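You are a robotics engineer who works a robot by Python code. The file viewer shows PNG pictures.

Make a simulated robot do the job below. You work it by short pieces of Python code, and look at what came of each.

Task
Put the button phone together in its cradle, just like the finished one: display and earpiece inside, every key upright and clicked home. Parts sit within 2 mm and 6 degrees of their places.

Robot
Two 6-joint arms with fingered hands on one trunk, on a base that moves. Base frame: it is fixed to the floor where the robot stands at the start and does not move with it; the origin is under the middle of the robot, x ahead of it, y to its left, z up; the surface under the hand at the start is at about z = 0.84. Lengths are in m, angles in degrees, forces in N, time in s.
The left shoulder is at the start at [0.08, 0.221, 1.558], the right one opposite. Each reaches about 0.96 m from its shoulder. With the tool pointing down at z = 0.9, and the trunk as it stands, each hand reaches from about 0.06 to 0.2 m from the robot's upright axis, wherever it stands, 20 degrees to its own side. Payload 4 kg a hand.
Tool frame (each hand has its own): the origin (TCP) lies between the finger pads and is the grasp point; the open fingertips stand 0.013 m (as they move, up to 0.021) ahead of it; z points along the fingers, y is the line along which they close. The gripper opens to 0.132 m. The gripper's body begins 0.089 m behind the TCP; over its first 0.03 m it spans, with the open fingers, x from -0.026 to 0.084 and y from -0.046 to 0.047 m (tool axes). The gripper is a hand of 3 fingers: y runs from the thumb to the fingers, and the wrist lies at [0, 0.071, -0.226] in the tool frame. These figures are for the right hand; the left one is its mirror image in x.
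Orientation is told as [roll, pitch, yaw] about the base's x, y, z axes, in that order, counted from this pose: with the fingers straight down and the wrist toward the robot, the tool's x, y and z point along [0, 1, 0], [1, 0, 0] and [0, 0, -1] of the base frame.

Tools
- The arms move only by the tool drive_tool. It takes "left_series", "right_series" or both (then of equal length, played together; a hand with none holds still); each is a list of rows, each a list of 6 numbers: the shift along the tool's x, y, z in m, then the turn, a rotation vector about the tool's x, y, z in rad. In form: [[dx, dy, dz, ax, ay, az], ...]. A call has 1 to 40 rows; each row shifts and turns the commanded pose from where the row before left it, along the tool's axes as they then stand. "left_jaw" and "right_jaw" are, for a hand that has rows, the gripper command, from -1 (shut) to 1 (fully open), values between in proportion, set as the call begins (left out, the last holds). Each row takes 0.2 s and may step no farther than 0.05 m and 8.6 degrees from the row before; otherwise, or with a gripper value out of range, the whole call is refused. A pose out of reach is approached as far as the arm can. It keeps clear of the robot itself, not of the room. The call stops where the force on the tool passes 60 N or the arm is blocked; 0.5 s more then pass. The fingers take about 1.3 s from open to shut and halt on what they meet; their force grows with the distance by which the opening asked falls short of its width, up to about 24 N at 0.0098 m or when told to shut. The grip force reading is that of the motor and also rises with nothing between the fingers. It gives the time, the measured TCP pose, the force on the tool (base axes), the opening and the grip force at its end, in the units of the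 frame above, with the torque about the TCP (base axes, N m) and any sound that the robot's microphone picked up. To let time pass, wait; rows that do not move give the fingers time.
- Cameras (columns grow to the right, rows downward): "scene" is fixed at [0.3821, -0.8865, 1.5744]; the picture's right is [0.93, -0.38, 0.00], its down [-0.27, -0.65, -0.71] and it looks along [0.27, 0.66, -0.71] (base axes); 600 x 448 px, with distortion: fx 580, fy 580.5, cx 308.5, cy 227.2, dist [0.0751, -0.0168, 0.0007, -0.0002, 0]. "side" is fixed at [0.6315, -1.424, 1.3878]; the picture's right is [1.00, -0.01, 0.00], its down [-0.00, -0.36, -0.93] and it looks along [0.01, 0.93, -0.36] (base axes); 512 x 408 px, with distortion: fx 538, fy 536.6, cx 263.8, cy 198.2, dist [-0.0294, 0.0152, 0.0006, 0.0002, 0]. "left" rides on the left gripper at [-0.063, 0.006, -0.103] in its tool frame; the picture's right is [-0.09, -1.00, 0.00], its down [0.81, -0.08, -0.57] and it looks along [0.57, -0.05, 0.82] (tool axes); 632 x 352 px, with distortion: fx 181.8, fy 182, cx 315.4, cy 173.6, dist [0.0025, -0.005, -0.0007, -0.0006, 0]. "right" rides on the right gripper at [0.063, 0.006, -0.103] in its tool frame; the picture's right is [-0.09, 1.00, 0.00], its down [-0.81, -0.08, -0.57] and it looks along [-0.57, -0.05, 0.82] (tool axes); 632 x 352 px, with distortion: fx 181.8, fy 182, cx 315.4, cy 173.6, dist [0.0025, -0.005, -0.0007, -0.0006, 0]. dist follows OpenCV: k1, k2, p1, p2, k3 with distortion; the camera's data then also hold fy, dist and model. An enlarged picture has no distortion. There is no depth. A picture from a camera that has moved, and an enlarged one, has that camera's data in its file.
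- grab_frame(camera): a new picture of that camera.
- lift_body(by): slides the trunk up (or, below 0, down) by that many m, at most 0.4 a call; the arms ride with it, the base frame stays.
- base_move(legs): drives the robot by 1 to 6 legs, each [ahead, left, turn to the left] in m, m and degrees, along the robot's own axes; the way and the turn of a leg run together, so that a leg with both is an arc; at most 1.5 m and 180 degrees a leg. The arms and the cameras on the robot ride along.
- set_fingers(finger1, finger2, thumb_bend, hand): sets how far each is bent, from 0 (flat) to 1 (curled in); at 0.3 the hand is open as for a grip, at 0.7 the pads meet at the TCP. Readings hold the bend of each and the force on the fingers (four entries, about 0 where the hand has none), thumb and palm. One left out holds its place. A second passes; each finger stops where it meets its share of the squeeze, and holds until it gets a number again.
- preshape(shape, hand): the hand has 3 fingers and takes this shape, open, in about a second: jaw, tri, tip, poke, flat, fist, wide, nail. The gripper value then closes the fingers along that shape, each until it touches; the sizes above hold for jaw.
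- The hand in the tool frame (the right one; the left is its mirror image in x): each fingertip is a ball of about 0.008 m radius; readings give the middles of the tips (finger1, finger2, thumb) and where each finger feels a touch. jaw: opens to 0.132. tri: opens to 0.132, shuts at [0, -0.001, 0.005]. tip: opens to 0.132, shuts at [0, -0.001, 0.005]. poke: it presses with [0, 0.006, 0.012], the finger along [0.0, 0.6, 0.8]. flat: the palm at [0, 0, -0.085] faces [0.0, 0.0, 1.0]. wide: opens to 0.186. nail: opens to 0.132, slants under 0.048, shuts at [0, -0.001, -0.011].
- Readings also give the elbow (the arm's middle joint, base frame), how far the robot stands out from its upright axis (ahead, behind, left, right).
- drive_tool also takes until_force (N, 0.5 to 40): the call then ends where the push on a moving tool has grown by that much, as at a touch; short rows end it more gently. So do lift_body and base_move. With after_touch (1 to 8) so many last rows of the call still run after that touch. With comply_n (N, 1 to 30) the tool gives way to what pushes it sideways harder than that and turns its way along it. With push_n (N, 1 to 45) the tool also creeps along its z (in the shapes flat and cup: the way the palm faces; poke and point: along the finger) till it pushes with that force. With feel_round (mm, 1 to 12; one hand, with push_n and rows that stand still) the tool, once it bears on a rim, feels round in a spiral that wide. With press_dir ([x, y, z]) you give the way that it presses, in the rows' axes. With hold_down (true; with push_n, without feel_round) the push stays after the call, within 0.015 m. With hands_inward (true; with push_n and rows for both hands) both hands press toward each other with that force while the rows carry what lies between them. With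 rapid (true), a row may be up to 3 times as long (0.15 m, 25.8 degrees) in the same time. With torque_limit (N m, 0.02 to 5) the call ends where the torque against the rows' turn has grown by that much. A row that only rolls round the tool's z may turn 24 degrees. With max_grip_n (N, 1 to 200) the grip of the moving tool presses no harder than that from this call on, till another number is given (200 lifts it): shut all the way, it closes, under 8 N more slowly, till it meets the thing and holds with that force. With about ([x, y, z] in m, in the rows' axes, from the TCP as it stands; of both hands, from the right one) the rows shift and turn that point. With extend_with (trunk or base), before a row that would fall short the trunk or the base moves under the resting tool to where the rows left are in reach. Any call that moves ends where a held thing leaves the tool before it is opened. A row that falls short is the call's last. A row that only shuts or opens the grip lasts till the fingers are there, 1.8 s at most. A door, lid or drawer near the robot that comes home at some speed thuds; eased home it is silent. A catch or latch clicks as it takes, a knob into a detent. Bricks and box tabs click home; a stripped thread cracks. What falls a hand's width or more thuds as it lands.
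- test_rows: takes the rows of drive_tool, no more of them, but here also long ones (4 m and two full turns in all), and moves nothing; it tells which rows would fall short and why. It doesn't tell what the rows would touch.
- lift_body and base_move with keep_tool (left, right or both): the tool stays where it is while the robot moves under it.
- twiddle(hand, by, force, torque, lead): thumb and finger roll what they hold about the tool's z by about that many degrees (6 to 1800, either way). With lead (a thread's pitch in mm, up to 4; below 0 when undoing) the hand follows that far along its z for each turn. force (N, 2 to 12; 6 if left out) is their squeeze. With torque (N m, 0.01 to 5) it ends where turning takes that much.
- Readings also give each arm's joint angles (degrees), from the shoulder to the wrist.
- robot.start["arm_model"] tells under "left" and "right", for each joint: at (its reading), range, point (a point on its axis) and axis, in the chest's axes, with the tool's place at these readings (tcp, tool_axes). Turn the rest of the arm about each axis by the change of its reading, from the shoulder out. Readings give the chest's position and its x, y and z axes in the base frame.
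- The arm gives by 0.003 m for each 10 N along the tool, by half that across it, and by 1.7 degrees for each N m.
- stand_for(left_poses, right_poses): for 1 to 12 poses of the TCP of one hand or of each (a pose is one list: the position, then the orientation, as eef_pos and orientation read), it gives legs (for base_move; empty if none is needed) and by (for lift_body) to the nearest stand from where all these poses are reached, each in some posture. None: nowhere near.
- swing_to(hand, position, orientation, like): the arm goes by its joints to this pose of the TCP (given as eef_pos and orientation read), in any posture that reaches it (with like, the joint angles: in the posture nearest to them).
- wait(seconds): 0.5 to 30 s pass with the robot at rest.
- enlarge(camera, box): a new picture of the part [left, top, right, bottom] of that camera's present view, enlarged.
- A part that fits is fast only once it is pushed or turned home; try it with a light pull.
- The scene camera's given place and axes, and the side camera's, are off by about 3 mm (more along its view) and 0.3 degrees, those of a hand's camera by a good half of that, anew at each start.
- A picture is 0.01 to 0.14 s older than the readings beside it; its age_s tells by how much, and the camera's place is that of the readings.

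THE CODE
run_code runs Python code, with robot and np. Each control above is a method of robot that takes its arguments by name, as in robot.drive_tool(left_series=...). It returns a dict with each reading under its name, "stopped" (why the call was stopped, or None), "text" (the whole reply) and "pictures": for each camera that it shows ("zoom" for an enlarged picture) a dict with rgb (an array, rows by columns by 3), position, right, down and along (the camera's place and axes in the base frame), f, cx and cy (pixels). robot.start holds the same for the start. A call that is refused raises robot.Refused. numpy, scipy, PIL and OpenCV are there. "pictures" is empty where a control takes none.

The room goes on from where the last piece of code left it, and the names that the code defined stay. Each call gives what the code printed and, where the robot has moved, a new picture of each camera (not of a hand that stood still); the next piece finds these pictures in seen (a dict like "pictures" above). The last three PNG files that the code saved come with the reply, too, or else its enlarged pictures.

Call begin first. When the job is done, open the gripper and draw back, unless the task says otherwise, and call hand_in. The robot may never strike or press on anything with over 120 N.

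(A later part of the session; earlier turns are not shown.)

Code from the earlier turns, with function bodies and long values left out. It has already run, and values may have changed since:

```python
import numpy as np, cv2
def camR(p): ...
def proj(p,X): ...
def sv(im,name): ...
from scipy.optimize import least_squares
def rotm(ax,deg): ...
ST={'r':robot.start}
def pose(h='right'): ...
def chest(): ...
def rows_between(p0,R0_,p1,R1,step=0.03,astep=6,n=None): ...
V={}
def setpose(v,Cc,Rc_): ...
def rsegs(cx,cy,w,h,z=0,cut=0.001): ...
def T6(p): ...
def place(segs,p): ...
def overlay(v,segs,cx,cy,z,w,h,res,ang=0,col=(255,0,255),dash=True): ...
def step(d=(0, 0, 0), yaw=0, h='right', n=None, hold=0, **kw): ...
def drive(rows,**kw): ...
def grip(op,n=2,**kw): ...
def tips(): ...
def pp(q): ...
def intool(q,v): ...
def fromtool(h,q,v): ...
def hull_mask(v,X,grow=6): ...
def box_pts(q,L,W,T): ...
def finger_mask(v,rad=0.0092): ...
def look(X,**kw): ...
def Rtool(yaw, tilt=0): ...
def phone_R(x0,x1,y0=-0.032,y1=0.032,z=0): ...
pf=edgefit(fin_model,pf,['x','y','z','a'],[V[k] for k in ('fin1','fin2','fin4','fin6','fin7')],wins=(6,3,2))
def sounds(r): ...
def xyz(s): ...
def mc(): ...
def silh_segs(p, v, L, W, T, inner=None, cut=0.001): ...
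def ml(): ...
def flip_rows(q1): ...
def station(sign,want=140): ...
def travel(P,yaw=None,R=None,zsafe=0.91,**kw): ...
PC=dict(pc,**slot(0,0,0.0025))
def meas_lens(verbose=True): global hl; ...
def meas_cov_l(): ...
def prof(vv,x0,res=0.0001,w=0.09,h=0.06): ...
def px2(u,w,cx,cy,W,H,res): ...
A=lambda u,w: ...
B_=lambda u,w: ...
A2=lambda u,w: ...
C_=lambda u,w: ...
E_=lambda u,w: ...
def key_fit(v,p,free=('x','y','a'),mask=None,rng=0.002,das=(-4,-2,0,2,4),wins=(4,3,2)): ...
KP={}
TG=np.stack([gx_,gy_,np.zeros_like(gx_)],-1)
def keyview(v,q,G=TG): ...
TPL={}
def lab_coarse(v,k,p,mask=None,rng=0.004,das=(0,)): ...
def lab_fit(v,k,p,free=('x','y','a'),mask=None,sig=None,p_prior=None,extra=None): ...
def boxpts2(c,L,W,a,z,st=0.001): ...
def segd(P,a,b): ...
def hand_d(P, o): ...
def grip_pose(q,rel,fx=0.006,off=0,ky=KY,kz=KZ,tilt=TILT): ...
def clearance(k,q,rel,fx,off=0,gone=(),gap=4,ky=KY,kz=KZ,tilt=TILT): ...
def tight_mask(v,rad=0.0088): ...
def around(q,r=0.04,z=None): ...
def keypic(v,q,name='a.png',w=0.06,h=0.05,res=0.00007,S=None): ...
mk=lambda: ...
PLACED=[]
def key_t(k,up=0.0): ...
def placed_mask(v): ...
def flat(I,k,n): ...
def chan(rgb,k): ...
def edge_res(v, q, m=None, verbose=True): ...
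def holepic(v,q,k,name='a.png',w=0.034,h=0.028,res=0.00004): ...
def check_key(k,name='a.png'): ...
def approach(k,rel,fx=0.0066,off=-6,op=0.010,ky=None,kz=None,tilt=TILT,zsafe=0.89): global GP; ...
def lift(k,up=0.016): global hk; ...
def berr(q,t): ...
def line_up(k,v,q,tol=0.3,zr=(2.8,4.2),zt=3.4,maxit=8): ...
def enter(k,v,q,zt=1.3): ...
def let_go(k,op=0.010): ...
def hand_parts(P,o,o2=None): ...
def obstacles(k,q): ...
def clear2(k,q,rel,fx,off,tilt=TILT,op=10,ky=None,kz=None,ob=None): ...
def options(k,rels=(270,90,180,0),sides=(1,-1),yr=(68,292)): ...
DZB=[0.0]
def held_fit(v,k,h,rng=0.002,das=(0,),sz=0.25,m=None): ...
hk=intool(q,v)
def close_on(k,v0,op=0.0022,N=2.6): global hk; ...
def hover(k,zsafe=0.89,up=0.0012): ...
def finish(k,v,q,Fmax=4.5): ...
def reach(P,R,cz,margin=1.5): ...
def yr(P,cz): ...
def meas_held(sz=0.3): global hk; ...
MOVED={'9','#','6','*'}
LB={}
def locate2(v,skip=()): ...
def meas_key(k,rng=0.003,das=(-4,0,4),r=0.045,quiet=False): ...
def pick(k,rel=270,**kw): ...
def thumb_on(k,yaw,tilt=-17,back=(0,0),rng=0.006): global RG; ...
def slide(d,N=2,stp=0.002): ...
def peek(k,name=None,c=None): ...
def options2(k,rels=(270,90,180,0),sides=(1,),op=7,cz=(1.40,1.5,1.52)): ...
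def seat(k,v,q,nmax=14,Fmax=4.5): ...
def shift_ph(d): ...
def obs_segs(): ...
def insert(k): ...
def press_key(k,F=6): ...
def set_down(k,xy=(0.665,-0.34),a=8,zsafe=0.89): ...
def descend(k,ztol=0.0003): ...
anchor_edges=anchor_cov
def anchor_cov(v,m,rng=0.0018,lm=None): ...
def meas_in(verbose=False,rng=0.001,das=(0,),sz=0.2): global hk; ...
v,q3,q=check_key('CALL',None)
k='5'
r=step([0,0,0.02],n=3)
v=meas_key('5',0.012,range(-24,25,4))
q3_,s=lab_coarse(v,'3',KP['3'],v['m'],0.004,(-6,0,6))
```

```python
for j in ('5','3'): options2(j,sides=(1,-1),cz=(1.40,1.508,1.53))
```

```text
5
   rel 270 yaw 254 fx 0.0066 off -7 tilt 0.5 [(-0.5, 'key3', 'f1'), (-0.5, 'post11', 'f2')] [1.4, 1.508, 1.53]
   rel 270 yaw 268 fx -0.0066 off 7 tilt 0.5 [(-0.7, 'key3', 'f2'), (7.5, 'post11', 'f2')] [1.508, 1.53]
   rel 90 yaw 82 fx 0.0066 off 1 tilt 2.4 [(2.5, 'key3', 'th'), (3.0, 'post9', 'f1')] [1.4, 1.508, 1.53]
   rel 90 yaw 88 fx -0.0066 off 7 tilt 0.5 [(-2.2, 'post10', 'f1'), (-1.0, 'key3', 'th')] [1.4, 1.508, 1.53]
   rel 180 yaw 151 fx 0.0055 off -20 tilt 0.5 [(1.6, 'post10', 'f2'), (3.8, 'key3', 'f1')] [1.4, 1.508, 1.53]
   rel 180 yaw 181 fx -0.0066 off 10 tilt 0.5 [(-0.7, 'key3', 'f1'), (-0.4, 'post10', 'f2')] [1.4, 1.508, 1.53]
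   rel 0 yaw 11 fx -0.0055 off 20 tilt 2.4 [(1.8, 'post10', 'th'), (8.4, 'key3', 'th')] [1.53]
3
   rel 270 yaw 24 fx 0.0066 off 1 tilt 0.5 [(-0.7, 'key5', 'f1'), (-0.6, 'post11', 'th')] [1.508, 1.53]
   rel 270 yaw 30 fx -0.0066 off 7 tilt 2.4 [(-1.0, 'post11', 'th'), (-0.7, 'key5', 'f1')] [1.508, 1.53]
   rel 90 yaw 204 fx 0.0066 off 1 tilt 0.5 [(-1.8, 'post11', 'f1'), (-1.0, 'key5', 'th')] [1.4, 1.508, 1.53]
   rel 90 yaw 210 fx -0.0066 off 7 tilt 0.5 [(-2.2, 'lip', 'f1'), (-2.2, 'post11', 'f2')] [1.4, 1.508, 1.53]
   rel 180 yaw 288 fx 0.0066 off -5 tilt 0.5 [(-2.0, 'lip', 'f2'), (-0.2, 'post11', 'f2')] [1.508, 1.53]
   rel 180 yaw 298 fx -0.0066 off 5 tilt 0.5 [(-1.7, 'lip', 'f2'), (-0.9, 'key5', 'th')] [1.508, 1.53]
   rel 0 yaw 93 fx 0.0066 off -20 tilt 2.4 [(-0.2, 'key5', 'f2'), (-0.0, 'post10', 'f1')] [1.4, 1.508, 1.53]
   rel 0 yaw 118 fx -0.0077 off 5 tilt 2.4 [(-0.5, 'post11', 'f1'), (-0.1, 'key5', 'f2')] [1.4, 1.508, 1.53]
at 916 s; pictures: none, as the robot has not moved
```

```python
k='5';print(yr([0.645,-0.43,0.86],chest()[0][2]))
for off in (-4,-1,1): print(clear2(k,KP[k],90,0.0066,off,2.4,op=8,ky=-0.0016,kz=-0.0036))
v,q=pick(k,90,fx=0.0066,off=-1,op=0.008,ky=-0.0016,kz=-0.0036)
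v,q=set_down(k,(0.645,-0.43),a=2)
```

```text
[[54, 162], [180, 282]]
[(1.2, 'key3', 'th'), (3.9, 'post9', 'f1')]
[(1.7, 'key3', 'th'), (2.5, 'post9', 'f1')]
[(2.1, 'key3', 'th'), (2.6, 'post9', 'f1')]
   key 5 ncc 0.99 seen 1.00 res 0.013 xy 730.57 -525.26 a -8.9 in tool [ 7.31  0.46 23.04] map 19 label dz 0.01
   [map 17 dz -0.03]   servo 0 [ -0.66   0.91 -22.13] [ 0.37 -0.27  0.03]
   [map 21 dz -0.16]   servo 1 [ 0.33 -0.17  1.22] [0.01 0.34 0.06]
   [map 21 dz 0.09]   servo 2 [-0.12 -0.25  0.4 ] [-0.06 -0.24 -0.48]
   [map 19 dz 0.06]   servo 0 [-0.14 -0.22 -4.12] [-0.24 -0.21 -0.47]
   [map 20 dz 0.02]   servo 1 [ 0.33  0.38 -0.25] [-0.02  0.21  0.05]
   forces [0.0, 0.0, 0.1, 0.1, 0.0, 0.0] None
closed 0.0018 [4.0, 0.0, 0.0, 0.0, 5.0, 0.0] [[0.0071, 0.0057, -0.0019], None, [0.0038, -0.0079, -0.0027]] [-0.23, -0.41, 1.13] [[0.0107, -0.011], [0.0071, -0.0123], [-0.0113, -0.0111]]
   ncc 0.98 x=729.93 y=-525.25 z=849.00 a=-6.11 rx=-0.12 ry=0.21 n=1.00 med=0.02 [ 6.96 -1.25 -3.2 ] label depth bias -0.09
lifted 0.0016 [4.0, 0.1, 0.1, 0.0, 4.2, 0.1] [[0.007, 0.0064, -0.0017], None, [0.0049, -0.0077, -0.0021]] []
   in hand [ 6.93 -1.1  -3.21] x=730.03 y=-525.00 z=865.20 a=-6.11 rx=-0.39 ry=1.80 n=1.00 med=0.02
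  z 1.07 tilt -0.2 0.0 [-0.38, -0.08, -0.15] [4.0, 0.0, 0.0, 0.0, 4.1, 0.0]
[]
lies at x=645.97 y=-429.55 z=845.30 a=2.03 rx=0.00 ry=0.00 n=1.00 med=0.01 ncc 1.00 | z -0.09 tilt -0.2 -0.1
at 948 s; pictures: scene, right, side, a.png, b.png
```

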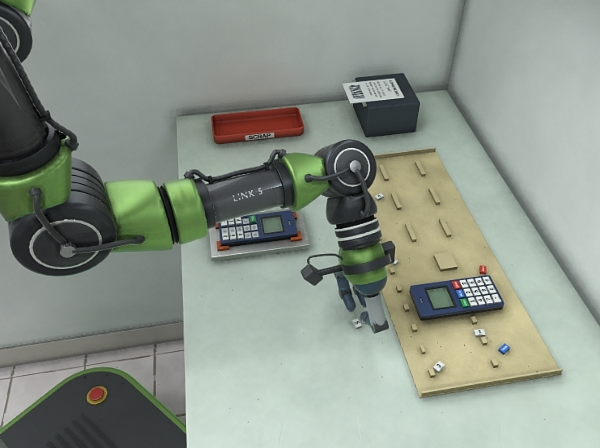

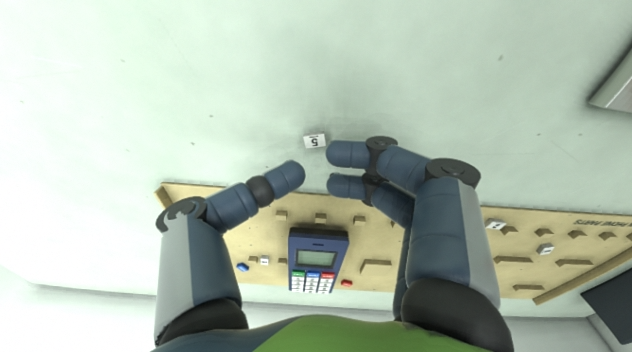

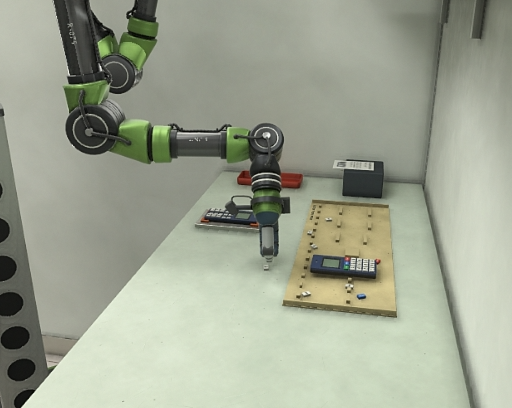

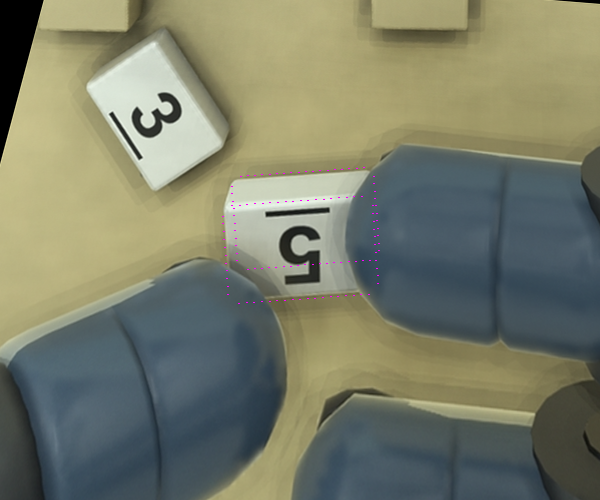

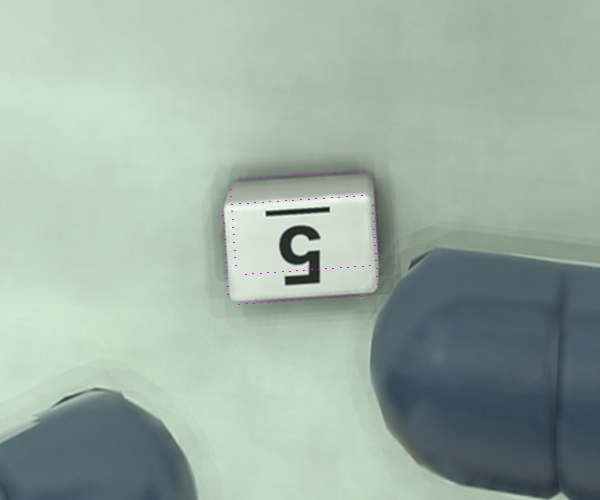

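```python
k='3'
for off in (-3,1,5,9):
    for fx in (0.0066,0.0075,0.0085):
        print(off,fx,[clear2(k,KP[k],270,fx,off,tl_,op=7.5,ky=-0.0024,kz=-0.0035)[0] for tl_ in (2.4,4.5)])
P,R=grip_pose(KP[k],270,0.0075,4,-0.0024,-0.0035,3.5);print([(lambda s:None if s is None else (int(s[0][3]),int(s[0][5])))(reach(P+[0,0,dz],R,chest()[0][2],-5)) for dz in (0,0.02,0.04)])
```

```text
-3 0.0066 [(-0.8, 'post11', 'th'), (-0.4, 'post11', 'th')]
-3 0.0075 [(-0.5, 'post11', 'th'), (-0.0, 'post11', 'th')]
-3 0.0085 [(-0.2, 'post11', 'th'), (0.3, 'post11', 'th')]
1 0.0066 [(-0.4, 'post11', 'th'), (0.1, 'post11', 'th')]
1 0.0075 [(-0.1, 'post11', 'th'), (0.3, 'post11', 'th')]
1 0.0085 [(0.3, 'post11', 'th'), (0.6, 'post11', 'th')]
5 0.0066 [(0.1, 'post11', 'th'), (0.4, 'post11', 'th')]
5 0.0075 [(0.4, 'post11', 'th'), (0.7, 'post11', 'th')]
5 0.0085 [(0.8, 'post11', 'th'), (1.2, 'post11', 'th')]
9 0.0066 [(0.5, 'post11', 'th'), (0.9, 'post11', 'th')]
9 0.0075 [(0.9, 'post11', 'th'), (1.3, 'post11', 'th')]
9 0.0085 [(1.5, 'post11', 'th'), (1.8, 'post11', 'th')]
[(38, -103), (46, -108), (52, -112)]
at 948 s; pictures: none, as the robot has not moved
```

```python
grip(0.0078)
travel([0.70,-0.50,0.89],R=Rtool(70,2.4),zsafe=0.89)
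GP=dict(rel=270,fx=0.0076,off=5,ky=-0.0023,kz=-0.0035,tilt=3.3);P,R=grip_pose(KP[k],**GP)
p,Rt=pose();Pm=P+[0,0,0.022]
rows=rows_between(p,Rt,Pm,Rtool(55,2.4),0.01,5)+rows_between(Pm,Rtool(55,2.4),Pm,R,0.01,5)
rr=robot.test_rows(right_series=rows+rows_between(Pm,R,P,R,0.01,5));print(rr['text'][:100]);assert 'every row is in reach' in rr['text']
drive(rows);print(tips())
v=meas_key(k,0.006,(-8,-4,0,4,8));assert not v.get('bad')
v=descend(k);keypic(v,v['q'],'c.png',res=0.0001);v,q,ok=close_on(k,v);MOVED.add(k);keypic(v,q,'b.png',res=0.0001)
if ok: v,q=lift(k);keypic(v,q,'a.png',res=0.0001)
```

```text
every row is in reach
right fingertips at the last pose, as now bent (base frame): [[0.732, -0.531, 
[[ 0.0123  0.0118 -0.0111]
 [-0.0131  0.0123 -0.0118]
 [ 0.0002 -0.0131 -0.0119]]
   key 3 ncc 0.99 seen 1.00 res 0.018 xy 720.93 -542.54 a 113.2 in tool [ 7.7  -1.27 18.68] map 15 label dz -0.42
   [map 15 dz -0.43]   servo 0 [ -0.27  -0.11 -17.72] [ 0.25 -0.05  0.05]
   [map 15 dz -0.33]   servo 1 [ 0.07 -0.55  0.13] [ 0.2  -0.05 -0.02]
   [map 15 dz -0.35]   servo 0 [ 0.07 -0.55 -4.39] [ 0.21 -0.05 -0.02]
   [map 15 dz -0.35]   servo 1 [-0.2   0.38 -0.1 ] [ 0.24 -0.03 -0.02]
   forces [0.0, 0.0, 0.0, 0.0, 0.0, 0.0] None
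closed 0.0021 [2.9, 0.1, 0.0, 0.0, 3.6, 0.0] [[0.0073, 0.0057, -0.003], None, [0.0057, -0.0084, -0.0027]] [-0.33, -0.33, 1.26] [[0.0113, -0.01], [0.0082, -0.0116], [-0.0107, -0.0107]]
   ncc 0.99 x=721.28 y=-542.19 z=849.00 a=124.98 rx=-0.06 ry=-0.01 n=1.00 med=0.02 [ 8.16 -1.81 -3.25] label depth bias 0.02
lifted 0.0021 [3.1, 0.0, 0.0, 0.1, 3.3, 0.1] [[0.0084, 0.0054, -0.0025], None, [0.0044, -0.0094, -0.0016]] []
   in hand [ 8.29 -1.51 -3.24] x=722.12 y=-541.81 z=864.45 a=124.92 rx=1.09 ry=-0.17 n=1.00 med=0.03
at 959 s; pictures: scene, right, side, c.png, b.png, a.png
```

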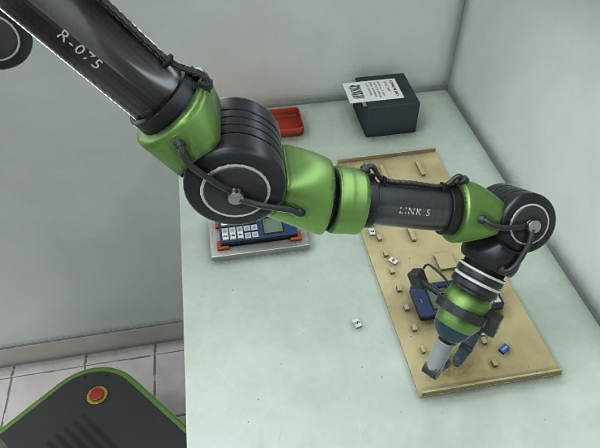

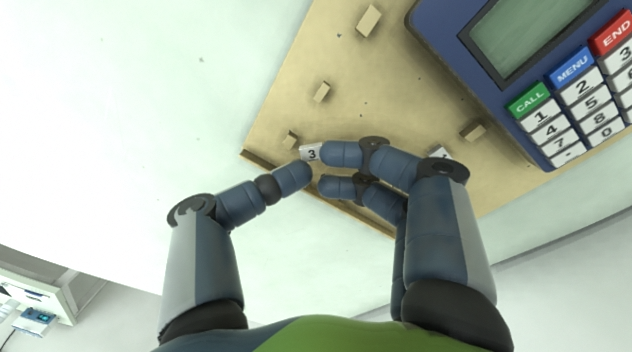

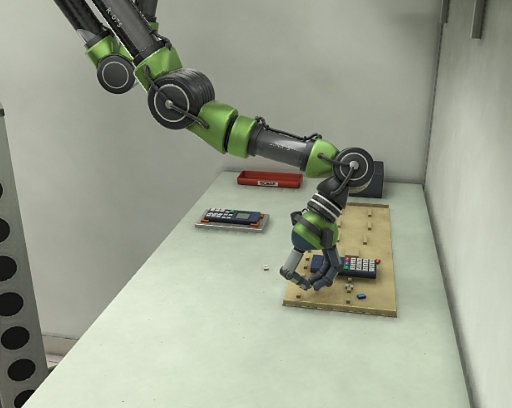

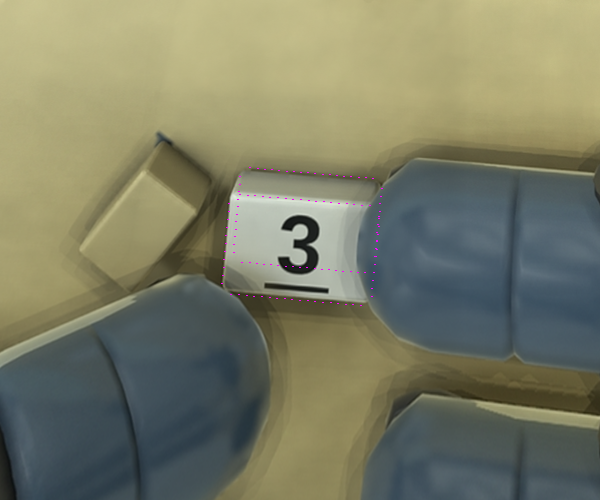

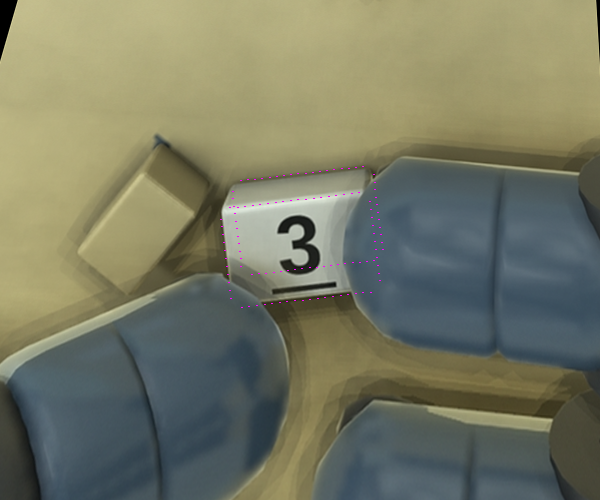

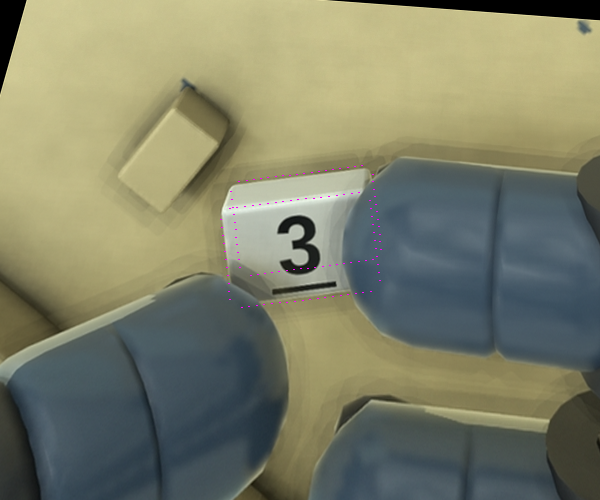

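```python
p,Rt=pose();P1=p+[0,0,0.015]
drive(rows_between(p,Rt,P1,Rt,0.01,5)+rows_between(P1,Rt,np.array([0.70,-0.50,0.89]),Rtool(80,2.4),0.01,5))
def insert(k):
    DZB[0]+=0.0001
    v,q=hover(k);print(berr(q,key_t(k)),ST['r']['right_finger forces'],ST['r']['right_orientation'])
    if max(abs(q['rx']),abs(q['ry']))>3.5: holepic(v,q,k);raise RuntimeError('not level')
    v,q,ok=line_up(k,v,q)
    if not ok: holepic(v,q,k);raise RuntimeError('not lined up')
    v,q=enter(k,v,q);v,q,heard=seat(k,v,q,Fmax=4.0)
    if heard: let_go(k);v,q3,q=check_key(k);PLACED.append(k);return v,q,True
    holepic(v,q,k,'c.png');print('no snap yet',ST['r'].get('right_touch'))
    e=berr(q,key_t(k))
    if e[2]+5*abs(np.radians(q['ry']))+7.5*abs(np.radians(q['rx']))>1.9: return v,q,False
    return drop_and_press(k,0.0015)
def drop_and_press(k,up=0.0):
    if up: step([0,0,up],n=2)
    r=grip(0.010,n=4);print(sounds(r));r=step([0,0,0.02],n=4);v,q3,q=check_key(k,'b.png')
    if max(abs(q['rx']),abs(q['ry']))<3 and np.linalg.norm(xyz(q3)-xyz(key_t(k)))<0.0007:
        if press_key(k): PLACED.append(k);return v,q,True
    return v,q,False
v,q,ok=insert(k);print(ok,PLACED)
```

```text
held [ 8.1  -1.4  -2.99] L1 ncc 0.97 res 0.035 cover 359 0.1 [-0.01  0.03  0.02  0.  ]
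   err along -0.74 across 1.71 above 13.72  turn -0.48 tilt -0.88 0.58
   held [ 8.1  -1.41 -3.01] L2   err along -1.02 across -0.12 above 6.65  turn 0.16 tilt -0.45 -0.05
   held [ 8.05 -1.41 -2.94] L2   err along 0.78 across 0.14 above 3.46  turn 0.27 tilt -0.65 0.47
[0.73996165 0.07531675 3.46219938] [2.8, 0.1, 0.1, 0.0, 2.7, 0.0] [-0.3, 2.9, -108.3]
   held [ 8.06 -1.4  -2.97] L2   err along 0.48 across 0.45 above 3.45  turn 0.23 tilt -0.66 0.37
   held [ 8.08 -1.39 -2.99] L2   err along -0.80 across -0.15 above 3.69  turn -0.42 tilt -0.55 -0.01
   held [ 8.11 -1.39 -3.06] L2   err along 0.24 across 0.10 above 3.32  turn 0.12 tilt -0.65 -0.26
   held [ 8.1  -1.32 -3.02] L1   err along 0.24 across 0.42 above 1.85  turn 0.28 tilt -0.27 0.15
    [-0.5, -0.6, 0.3] [3.3, 0.0, 0.1, 0.0, 2.9, 0.0] []
   held [ 8.07 -1.32 -3.04] L1   err along 0.06 across 0.35 above 1.67  turn 0.28 tilt -0.29 -1.13
      [-0.19, -0.2, 0.27] [] [3.1, 0.1, 0.1, 0.0, 2.9, 0.0]
   held [ 8.13 -1.21 -3.14] L1   err along 0.15 across 0.33 above 1.20  turn 0.03 tilt 0.03 -0.23
      [-0.4, -1.18, 0.33] [] [3.5, 0.0, 0.0, 0.0, 2.5, 0.0]
   held [ 8.15 -1.28 -3.12] L1   err along 0.15 across 0.05 above 0.65  turn 0.27 tilt -0.25 0.18
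      [-0.35, -0.14, -0.04] [] [2.8, 0.5, 0.0, 0.0, 2.9, 0.0]
   held [ 8.15 -1.27 -3.12] L1   err along 0.14 across 0.33 above 0.49  turn 0.20 tilt -0.26 0.19
      [-0.27, -0.32, 1.26] [] [3.1, 0.9, 0.1, 0.0, 2.9, 0.1]
   held [ 8.13 -1.28 -3.09] L2   err along 0.04 across -0.17 above 0.17  turn 0.22 tilt -0.23 0.19
      [0.22, 0.02, 0.91] [] [2.9, 1.3, 0.0, 0.1, 2.9, 0.1]
   held [ 8.16 -1.28 -3.12] L2   err along 0.08 across 0.05 above 0.11  turn 0.16 tilt -0.17 0.25
      [0.14, -0.63, 1.87] [] [2.9, 1.8, 0.0, 0.1, 2.9, 0.0]
   held [ 8.17 -1.26 -3.08] L2   err along 0.21 across 0.33 above -0.13  turn 0.11 tilt -0.14 0.10
      [-0.32, -0.46, 3.88] [] [3.5, 0.0, 0.0, 0.1, 6.0, 0.0]
   held [ 8.16 -1.27 -3.06] L2   err along 0.19 across 0.33 above -0.17  turn 0.10 tilt -0.11 0.11
      [-0.17, 0.75, 4.0] [] [3.5, 0.0, 0.0, 0.1, 6.0, 0.0]
   held [ 8.07 -1.27 -3.03] L2   err along 0.12 across 0.36 above -0.27  turn 0.04 tilt -0.05 0.18
      [-0.11, 0.78, 6.13] [] [4.1, 0.0, 0.1, 0.1, 7.3, 0.1]
no snap yet [[0.0067, 0.0065, -0.0032], None, [0.0012, -0.008, -0.0024]]
[]
check 3 ncc 0.99 seen 1.00
   err along 0.24 across 0.29 above 0.00  turn -0.01 tilt 0.00 0.00
   err along 0.18 across 0.31 above -0.12  turn -0.01 tilt -0.01 0.01
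   servo 0 [ -0.61   0.36 -16.82] [-0.06  0.07  0.31]
   servo 1 [ 0.17 -0.25  0.6 ] [-0.2  -0.07 -0.19]
[(889.9, 0.2, ''), (889.5, 0.0, ''), (886.7, 0.6, ''), (887.0, -0.2, ''), (886.5, 0.4, ''), (886.8, 1.3, ''), (885.8, 3.3, ['heard: snap']), (886.1, 3.8, '')] [None, None, [0.0011, -0.0322, 0.0148]]
check 3 ncc 0.99 seen 1.00
   err along 0.01 across 0.01 above 0.00  turn -0.00 tilt 0.00 0.00
   err along 0.08 across -0.01 above 0.17  turn -0.01 tilt -0.06 -0.40
True ['9', '#', '6', '*', '7', '4', 'CALL', '3']
at 1013 s; pictures: scene, right, side, c.png, b.png, a.png
```

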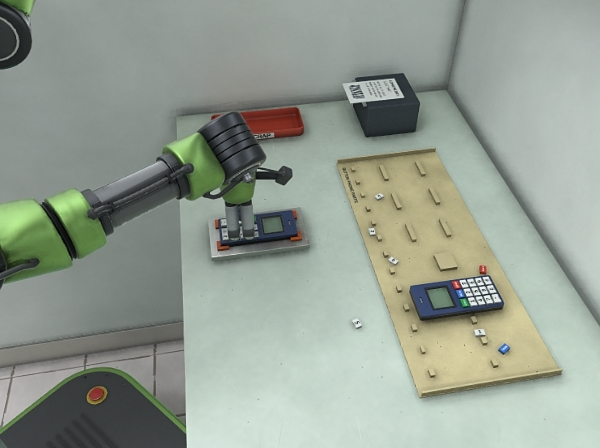

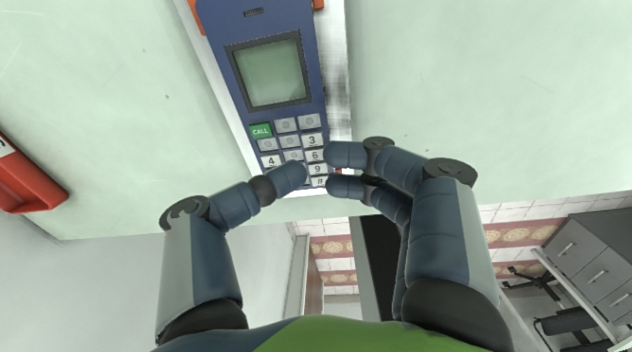

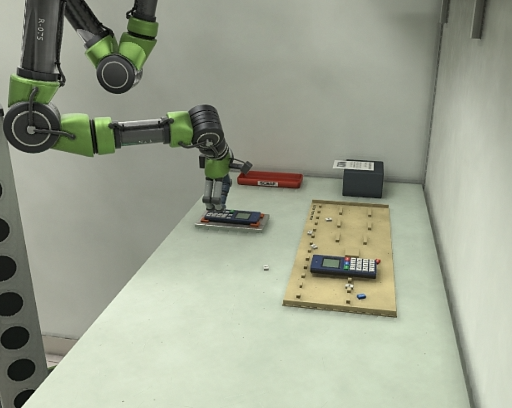

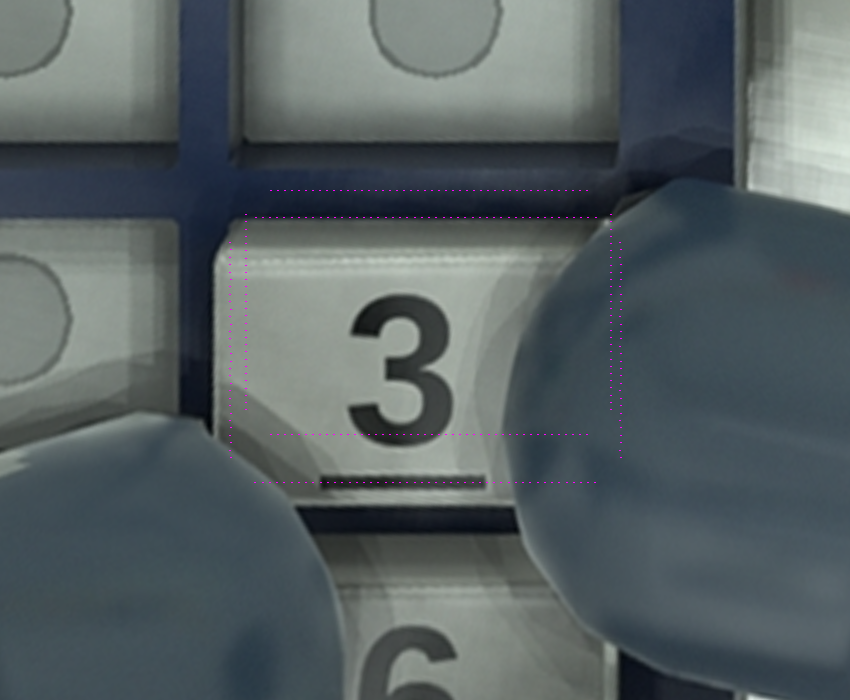

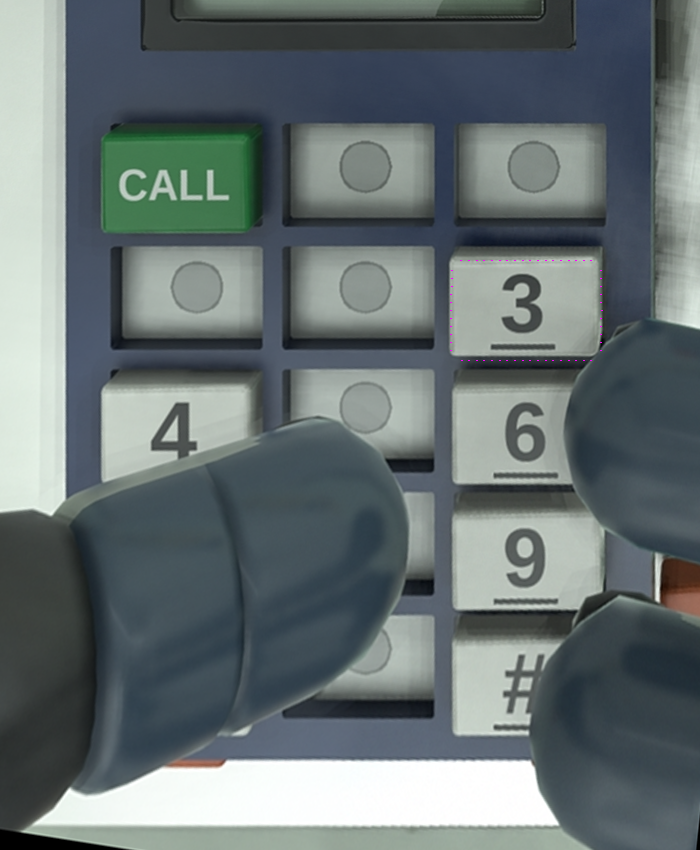

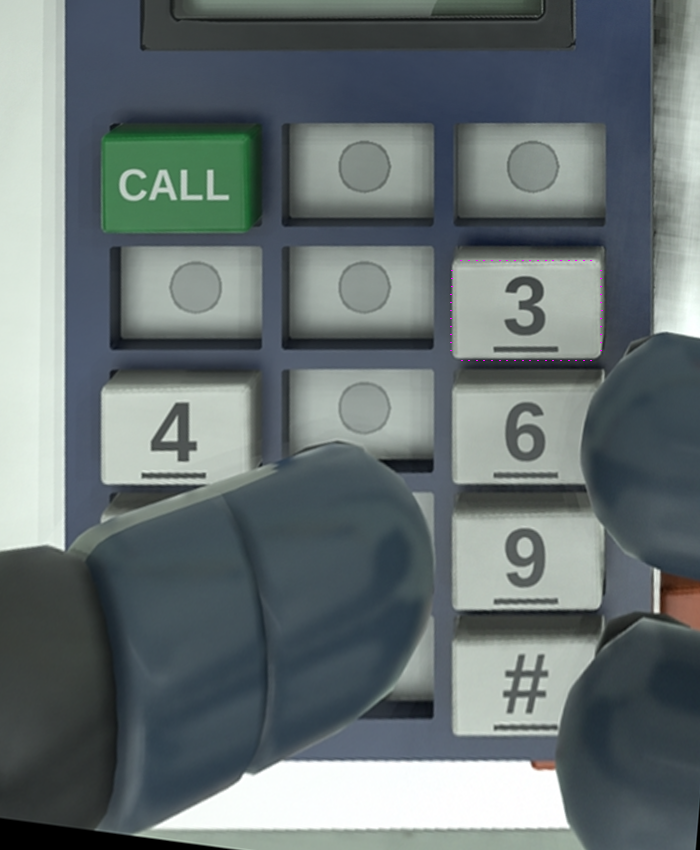

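```python
k='1';cz=chest()[0][2]
for off in (1,4,7,10,13):
    for fx in (0.0055,0.0066):
        P,R=grip_pose(KP[k],90,fx,off,-0.0016,-0.0036);s=reach(P,R,cz,-3)
        print(off,round(KP[k]['a']+90+off),fx,clear2(k,KP[k],90,fx,off,2.4,op=8.5,ky=-0.0016,kz=-0.0036),None if s is None else round(s[0][6]))
S=place(rsegs(0,0,0.132,0.062,0,0.004),dict(pf))+obs_segs()
sv(np.hstack([overlay(V[n],S,0.80,-0.505,0.862,0.08,0.07,0.00014) for n in ('keysR1','keysR2')]),'a.png')
```

```text
1 163 0.0055 [(0.3, 'phone', 'f2'), (2.6, 'post12', 'f2')] None
1 163 0.0066 [(-0.8, 'phone', 'f2'), (2.5, 'post12', 'f2')] None
4 166 0.0055 [(2.8, 'phone', 'f2'), (3.0, 'post13', 'f1')] None
4 166 0.0066 [(1.7, 'phone', 'f2'), (3.3, 'post13', 'f1')] None
7 169 0.0055 [(2.5, 'post13', 'f1'), (4.3, 'post12', 'f2')] 172
7 169 0.0066 [(2.9, 'post13', 'f1'), (4.2, 'phone', 'f2')] 172
10 172 0.0055 [(2.1, 'post13', 'f1'), (5.2, 'post12', 'f2')] 167
10 172 0.0066 [(2.4, 'post13', 'f1'), (5.1, 'post12', 'th')] 167
13 175 0.0055 [(1.6, 'post13', 'f1'), (5.6, 'post12', 'th')] 161
13 175 0.0066 [(2.0, 'post13', 'f1'), (4.7, 'post12', 'th')] 162
at 1013 s; pictures: a.png
```

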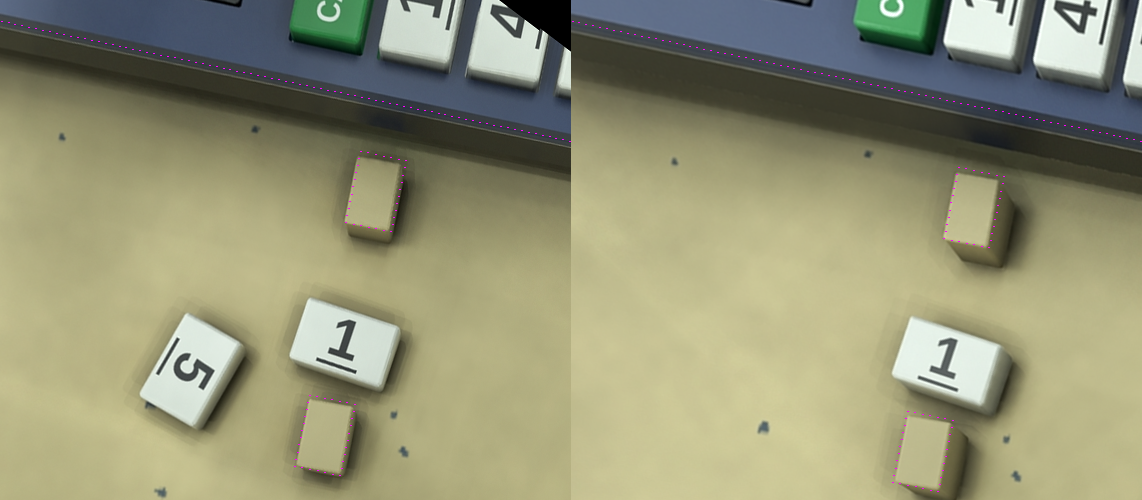

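```python
v,q=pick(k,90,fx=0.0061,off=10,op=0.009,ky=-0.0016,kz=-0.0036)
v,q=set_down(k)
```

```text
key 1 ncc 0.99 seen 1.00 res 0.015 xy 807.07 -515.11 a 71.6 in tool [ 6.1  -1.71 19.84] map 50 label dz -0.09
   [map 46 dz -0.08]   servo 0 [  1.06  -0.07 -18.95] [-0.22 -0.11 -0.17]
   [map 44 dz 0.00]   servo 1 [-1.26  0.33  0.33] [-0.3  -0.07 -0.13]
   [map 45 dz -0.13]   servo 2 [ 0.01 -0.27 -0.46] [ 0.34  0.07 -0.17]
   [map 44 dz 0.02]   servo 0 [ 0.01 -0.28 -4.99] [ 0.31  0.09 -0.16]
   [map 49 dz -0.07]   servo 1 [ 0.57 -0.09  0.2 ] [0.31 0.04 0.37]
   forces [0.0, 0.0, 0.0, 0.0, 0.0, 0.0] None
closed 0.0026 [2.8, 0.1, 0.0, 0.0, 3.5, 0.0] [[0.0067, 0.0063, -0.003], None, [0.0054, -0.0078, -0.0019]] [-0.06, -0.21, 0.83] [[0.0123, -0.0094], [0.007, -0.0121], [-0.0111, -0.012]]
   ncc 0.97 x=805.76 y=-517.36 z=849.00 a=84.12 rx=-0.71 ry=-0.20 n=1.00 med=0.02 [ 8.54 -1.27 -3.56] label depth bias 0.14
lifted 0.0024 [3.1, 0.1, 0.1, 0.0, 3.6, 0.0] [[0.0071, 0.0071, -0.003], None, [0.0049, -0.0082, -0.0017]] []
   in hand [ 8.6  -1.03 -3.59] x=806.61 y=-517.51 z=864.00 a=84.26 rx=-1.68 ry=-0.04 n=1.00 med=0.02
  z 0.23 tilt 0.2 -0.2 [0.22, -0.19, -0.29] [3.3, 0.0, 0.0, 0.1, 3.3, 0.1]
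[]
lies at x=664.01 y=-339.31 z=845.30 a=7.67 rx=0.00 ry=0.00 n=1.00 med=0.01 ncc 0.99 | z -0.27 tilt -0.5 -0.1
at 1045 s; pictures: scene, right, side, a.png, b.png
```

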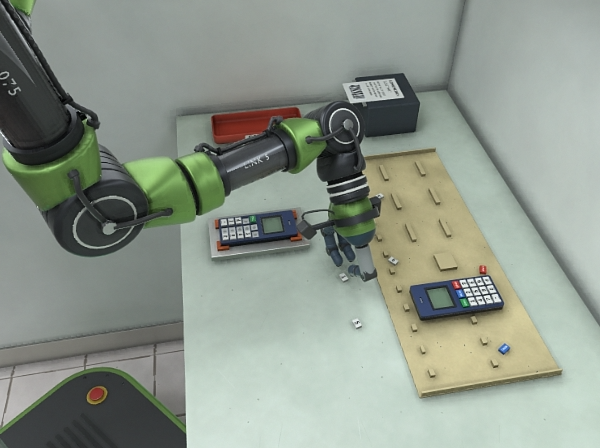

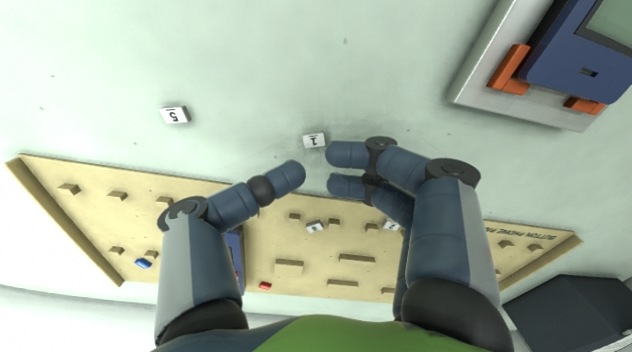

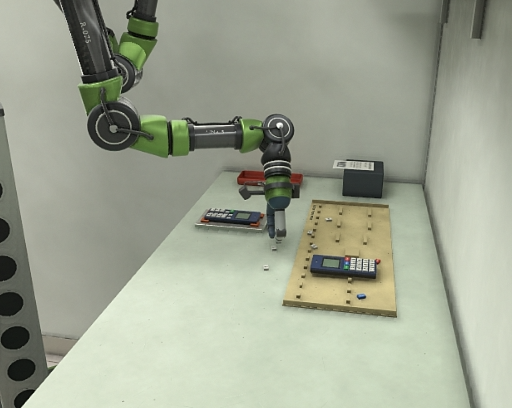

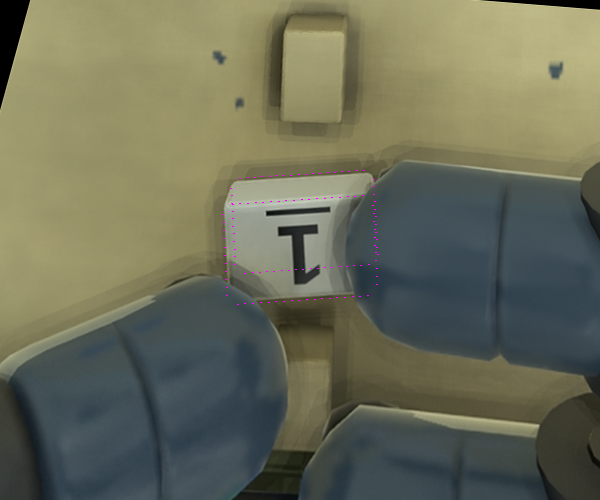

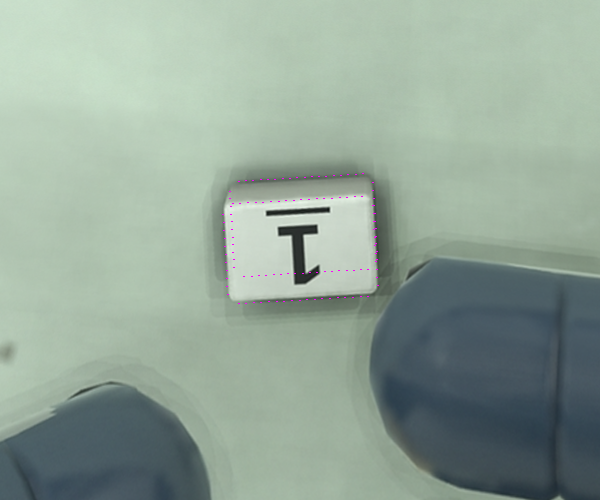

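```python
KP[k]['z']=0.8449;LB[k]=0.0003
v,q=pick(k,270,off=-7,kz=-0.0037)
v,q,ok=insert(k);print(ok,PLACED)
```

```text
key 1 ncc 0.99 seen 1.00 res 0.027 xy 664.35 -339.31 a 7.8 in tool [ 7.87 -0.29 22.28] map 0 label dz 0.68
   [map 0 dz 0.77]   servo 0 [  1.25   0.06 -21.45] [-0.2  -0.1   0.04]
   [map 0 dz -0.49]   servo 1 [ 0.7  -0.62  0.39] [-0.16 -0.08  0.06]
   [map 0 dz -0.49]   servo 0 [ 0.7  -0.62 -4.11] [-0.16 -0.08  0.06]
   [map 0 dz 0.22]   servo 1 [-0.81 -0.39 -0.24] [-0.17  0.01  0.12]
   [map 0 dz 0.16]   servo 2 [0.22 0.15 0.96] [-0.17  0.    0.06]
   [map 0 dz -0.30]   servo 3 [ 0.77 -0.36 -0.79] [-0.15 -0.05  0.1 ]
   [map 0 dz -0.37]   servo 4 [ 0.09 -0.26  0.08] [-0.09  0.    0.07]
   forces [0.0, 0.0, 0.0, 0.0, 0.0, 0.0] None
closed 0.0032 [2.8, 0.0, 0.0, 0.0, 3.2, 0.0] [[0.0072, 0.0075, -0.0027], None, [0.0034, -0.0075, -0.0028]] [-0.16, 0.38, 1.4] [[0.0119, -0.0106], [0.0069, -0.0124], [-0.011, -0.0117]]
   ncc 0.94 x=663.94 y=-339.53 z=844.90 a=10.89 rx=0.48 ry=0.17 n=1.00 med=0.05 [ 6.27 -0.92 -3.6 ] label depth bias 0.53
lifted 0.0032 [2.5, 0.0, 0.1, 0.0, 2.6, 0.1] [[0.0073, 0.0068, -0.0027], None, [0.0046, -0.0075, -0.002]] []
   in hand [ 6.23 -0.92 -3.58] x=665.33 y=-339.64 z=860.69 a=10.76 rx=0.77 ry=-2.34 n=1.00 med=0.05
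   held [ 6.41 -0.95 -3.82] L1 ncc 0.96 res 0.045 cover 309 0.11 [-0.01  0.01  0.01  0.  ]
   err along -0.95 across -0.54 above 13.38  turn -0.19 tilt -0.23 -0.91
   held [ 6.47 -0.95 -3.89] L2   err along 0.41 across 0.19 above 7.10  turn -0.25 tilt -0.05 -0.34
   held [ 6.51 -0.95 -3.94] L1   err along 0.16 across -0.29 above 3.89  turn -0.27 tilt 0.02 -0.42
[ 0.19605829 -0.28702794  3.89385764] [2.4, 0.0, 0.0, 0.1, 2.4, 0.1] [-2.9, 1.4, -111.8]
   held [ 6.52 -1.03 -3.97] L1   err along -0.02 across -0.04 above 1.51  turn -0.33 tilt -0.07 -0.38
    [-0.7, 0.2, -0.1] [2.5, 0.0, 0.0, 0.0, 2.5, 0.0] []
   held [ 6.51 -0.96 -3.96] L1   err along 0.11 across 0.28 above 0.76  turn -0.25 tilt 0.11 -0.62
      [0.08, -0.36, -0.03] [] [2.8, 0.0, 0.0, 0.1, 2.4, 0.0]
   held [ 6.51 -0.98 -3.96] L1   err along 0.05 across -0.09 above 0.27  turn -0.35 tilt 0.26 -0.55
      [-0.32, -0.02, 0.22] [] [2.4, 0.0, 0.0, 0.0, 2.8, 0.0]
   held [ 6.5  -0.9  -4.01] L1   err along -0.01 across 0.01 above 0.18  turn -0.29 tilt 0.33 -0.15
      [-0.22, -0.32, 1.56] [] [3.3, 0.0, 0.0, 0.1, 3.0, 0.0]
   held [ 6.33 -0.72 -4.  ] L1   err along -0.05 across 0.02 above -0.07  turn -0.18 tilt -0.08 -0.06
      [-0.04, -1.17, 2.42] ['heard: snap'] [4.0, 0.0, 0.0, 0.0, 3.2, 0.0]
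released []
check 1 ncc 0.99 seen 1.00
   err along 0.00 across 0.01 above 0.00  turn -0.12 tilt 0.00 0.00
   err along 0.18 across -0.05 above 0.34  turn -0.24 tilt 0.38 -0.24
True ['9', '#', '6', '*', '7', '4', 'CALL', '3', '1']
at 1081 s; pictures: scene, right, side, a.png
```

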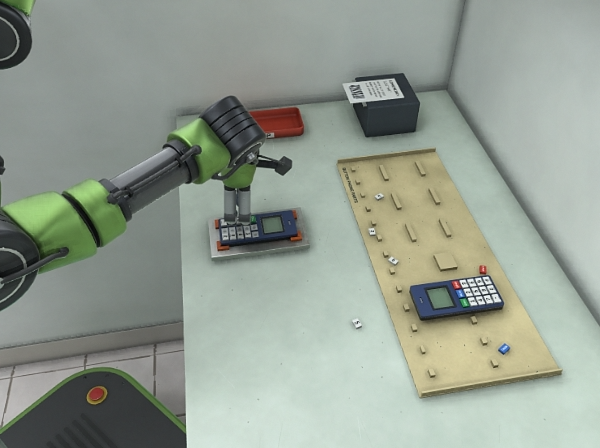

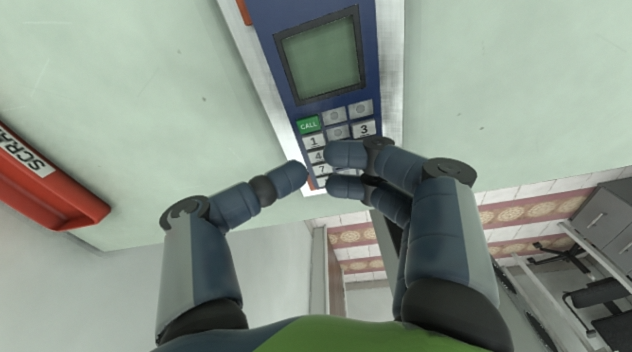

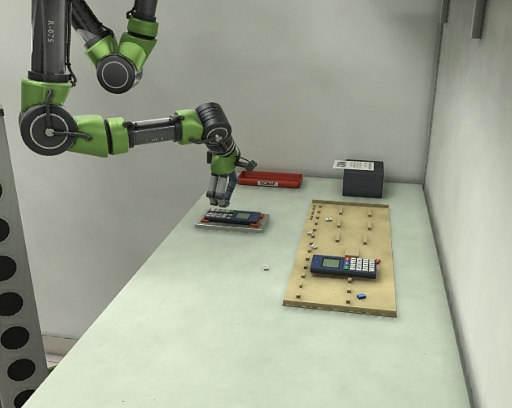

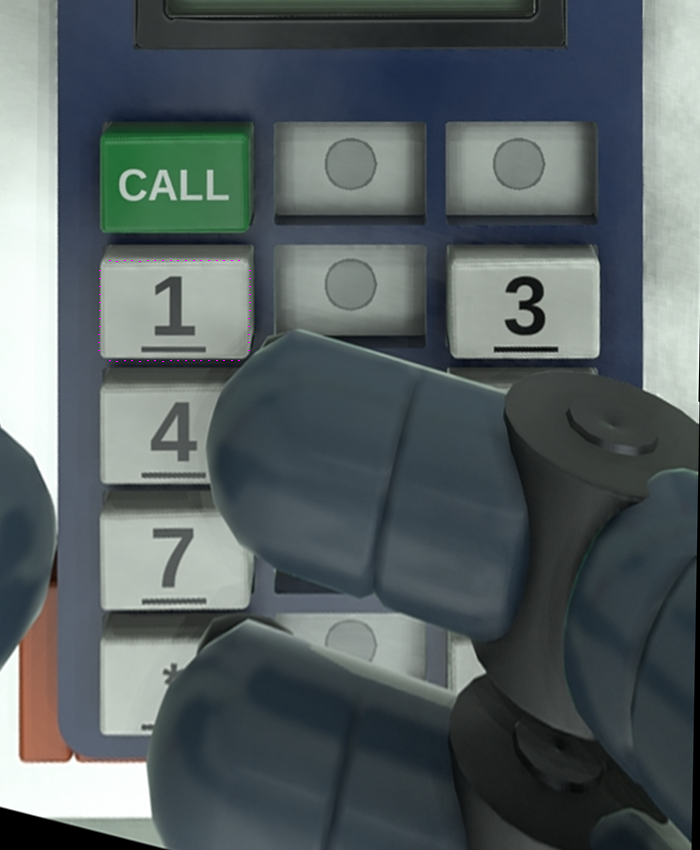

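```python
k='5';KP[k]['z']=0.8449;LB[k]=0.0003
v,q=pick(k,270,off=-7,kz=-0.0036)
DZB[0]+=0.0001
v,q=hover(k,up=0.0013);print(berr(q,key_t(k)),ST['r']['right_finger forces'],ST['r'].get('right_touch'),ST['r']['right_orientation'],tips())
v,q,ok=line_up(k,v,q,tol=0.25,zr=(2.9,4.0));print(ok,berr(q,key_t(k)),ST['r']['right_finger forces'],ST['r'].get('right_touch'));holepic(v,q,k,'b.png',w=0.05)
```

```text
key 5 ncc 0.99 seen 1.00 res 0.025 xy 645.76 -429.5 a 2.2 in tool [ 7.3   0.09 20.56] map 0 label dz 0.50
   [map 0 dz 0.48]   servo 0 [  0.57  -0.56 -19.74] [ 0.06 -0.21 -0.02]
   [map 0 dz -0.06]   servo 1 [0.1  0.21 0.73] [ 0.12 -0.19 -0.02]
   [map 0 dz -0.05]   servo 0 [ 0.11  0.21 -3.76] [ 0.12 -0.19 -0.02]
   [map 0 dz -0.42]   servo 1 [-0.54 -0.02  0.43] [ 0.15 -0.22  0.03]
   [map 0 dz -0.39]   servo 2 [-0.54 -0.06  0.45] [ 0.15 -0.21 -0.07]
   [map 0 dz 0.70]   servo 3 [ 0.03 -0.48 -0.81] [ 0.15 -0.2   0.03]
   [map 0 dz -0.56]   servo 4 [0.42 0.22 0.46] [ 0.09 -0.28 -0.04]
   [map 0 dz -0.06]   servo 5 [-0.06  0.43 -0.66] [ 0.15 -0.14  0.05]
   [map 0 dz -0.20]   servo 6 [ 0.22 -0.74  0.21] [ 0.1  -0.16  0.09]
   [map 0 dz 0.62]   servo 7 [ 0.41 -0.11  0.25] [ 0.12 -0.23 -0.06]
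   forces [0.1, 0.1, 0.0, 0.0, 0.0, 0.0] None
closed 0.0032 [2.9, 0.1, 0.0, 0.1, 3.3, 0.0] [[0.007, 0.0056, -0.0016], None, [0.0035, -0.0079, -0.0022]] [0.09, 0.11, 0.44] [[0.0129, -0.0097], [0.0084, -0.0122], [-0.0112, -0.012]]
   ncc 0.95 x=645.84 y=-429.54 z=844.90 a=3.26 rx=-0.28 ry=-1.87 n=1.00 med=0.04 [ 7.08 -1.27 -3.7 ] label depth bias -0.01
lifted 0.0032 [2.8, 0.0, 0.0, 0.0, 3.0, 0.0] [[0.0079, 0.0055, -0.0016], None, [0.0046, -0.0085, -0.0026]] []
   in hand [ 7.01 -1.26 -3.69] x=647.77 y=-430.37 z=860.82 a=3.14 rx=-0.34 ry=-3.03 n=1.00 med=0.05
   held [ 7.41 -1.28 -4.11] L4 ncc 0.95 res 0.049 cover 343 0.08 [-0.01  0.01  0.02  0.02]
   err along -0.58 across 1.13 above 16.24  turn -0.38 tilt 0.20 -1.26
   held [ 7.42 -1.27 -4.14] L4   err along 0.10 across -0.10 above 7.26  turn 0.21 tilt 0.35 -0.19
   held [ 7.45 -1.27 -4.2 ] L3   err along 0.20 across 0.03 above 3.97  turn 0.15 tilt 0.21 -0.18
[0.21803461 0.04620976 3.9679974 ] [2.6, 0.1, 0.1, 0.1, 2.7, 0.1] [[0.0069, 0.0052, -0.0023], None, [0.0058, -0.0088, -0.0015]] [-4.4, 2.1, -109.4] [[ 0.0118  0.0129 -0.0097]
 [-0.0122  0.0084 -0.0122]
 [ 0.0006 -0.0112 -0.012 ]]
True [0.21803461 0.04620976 3.9679974 ] [2.6, 0.1, 0.1, 0.1, 2.7, 0.1] [[0.0069, 0.0052, -0.0023], None, [0.0058, -0.0088, -0.0015]]
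at 1101 s; pictures: scene, right, side, a.png, b.png
```

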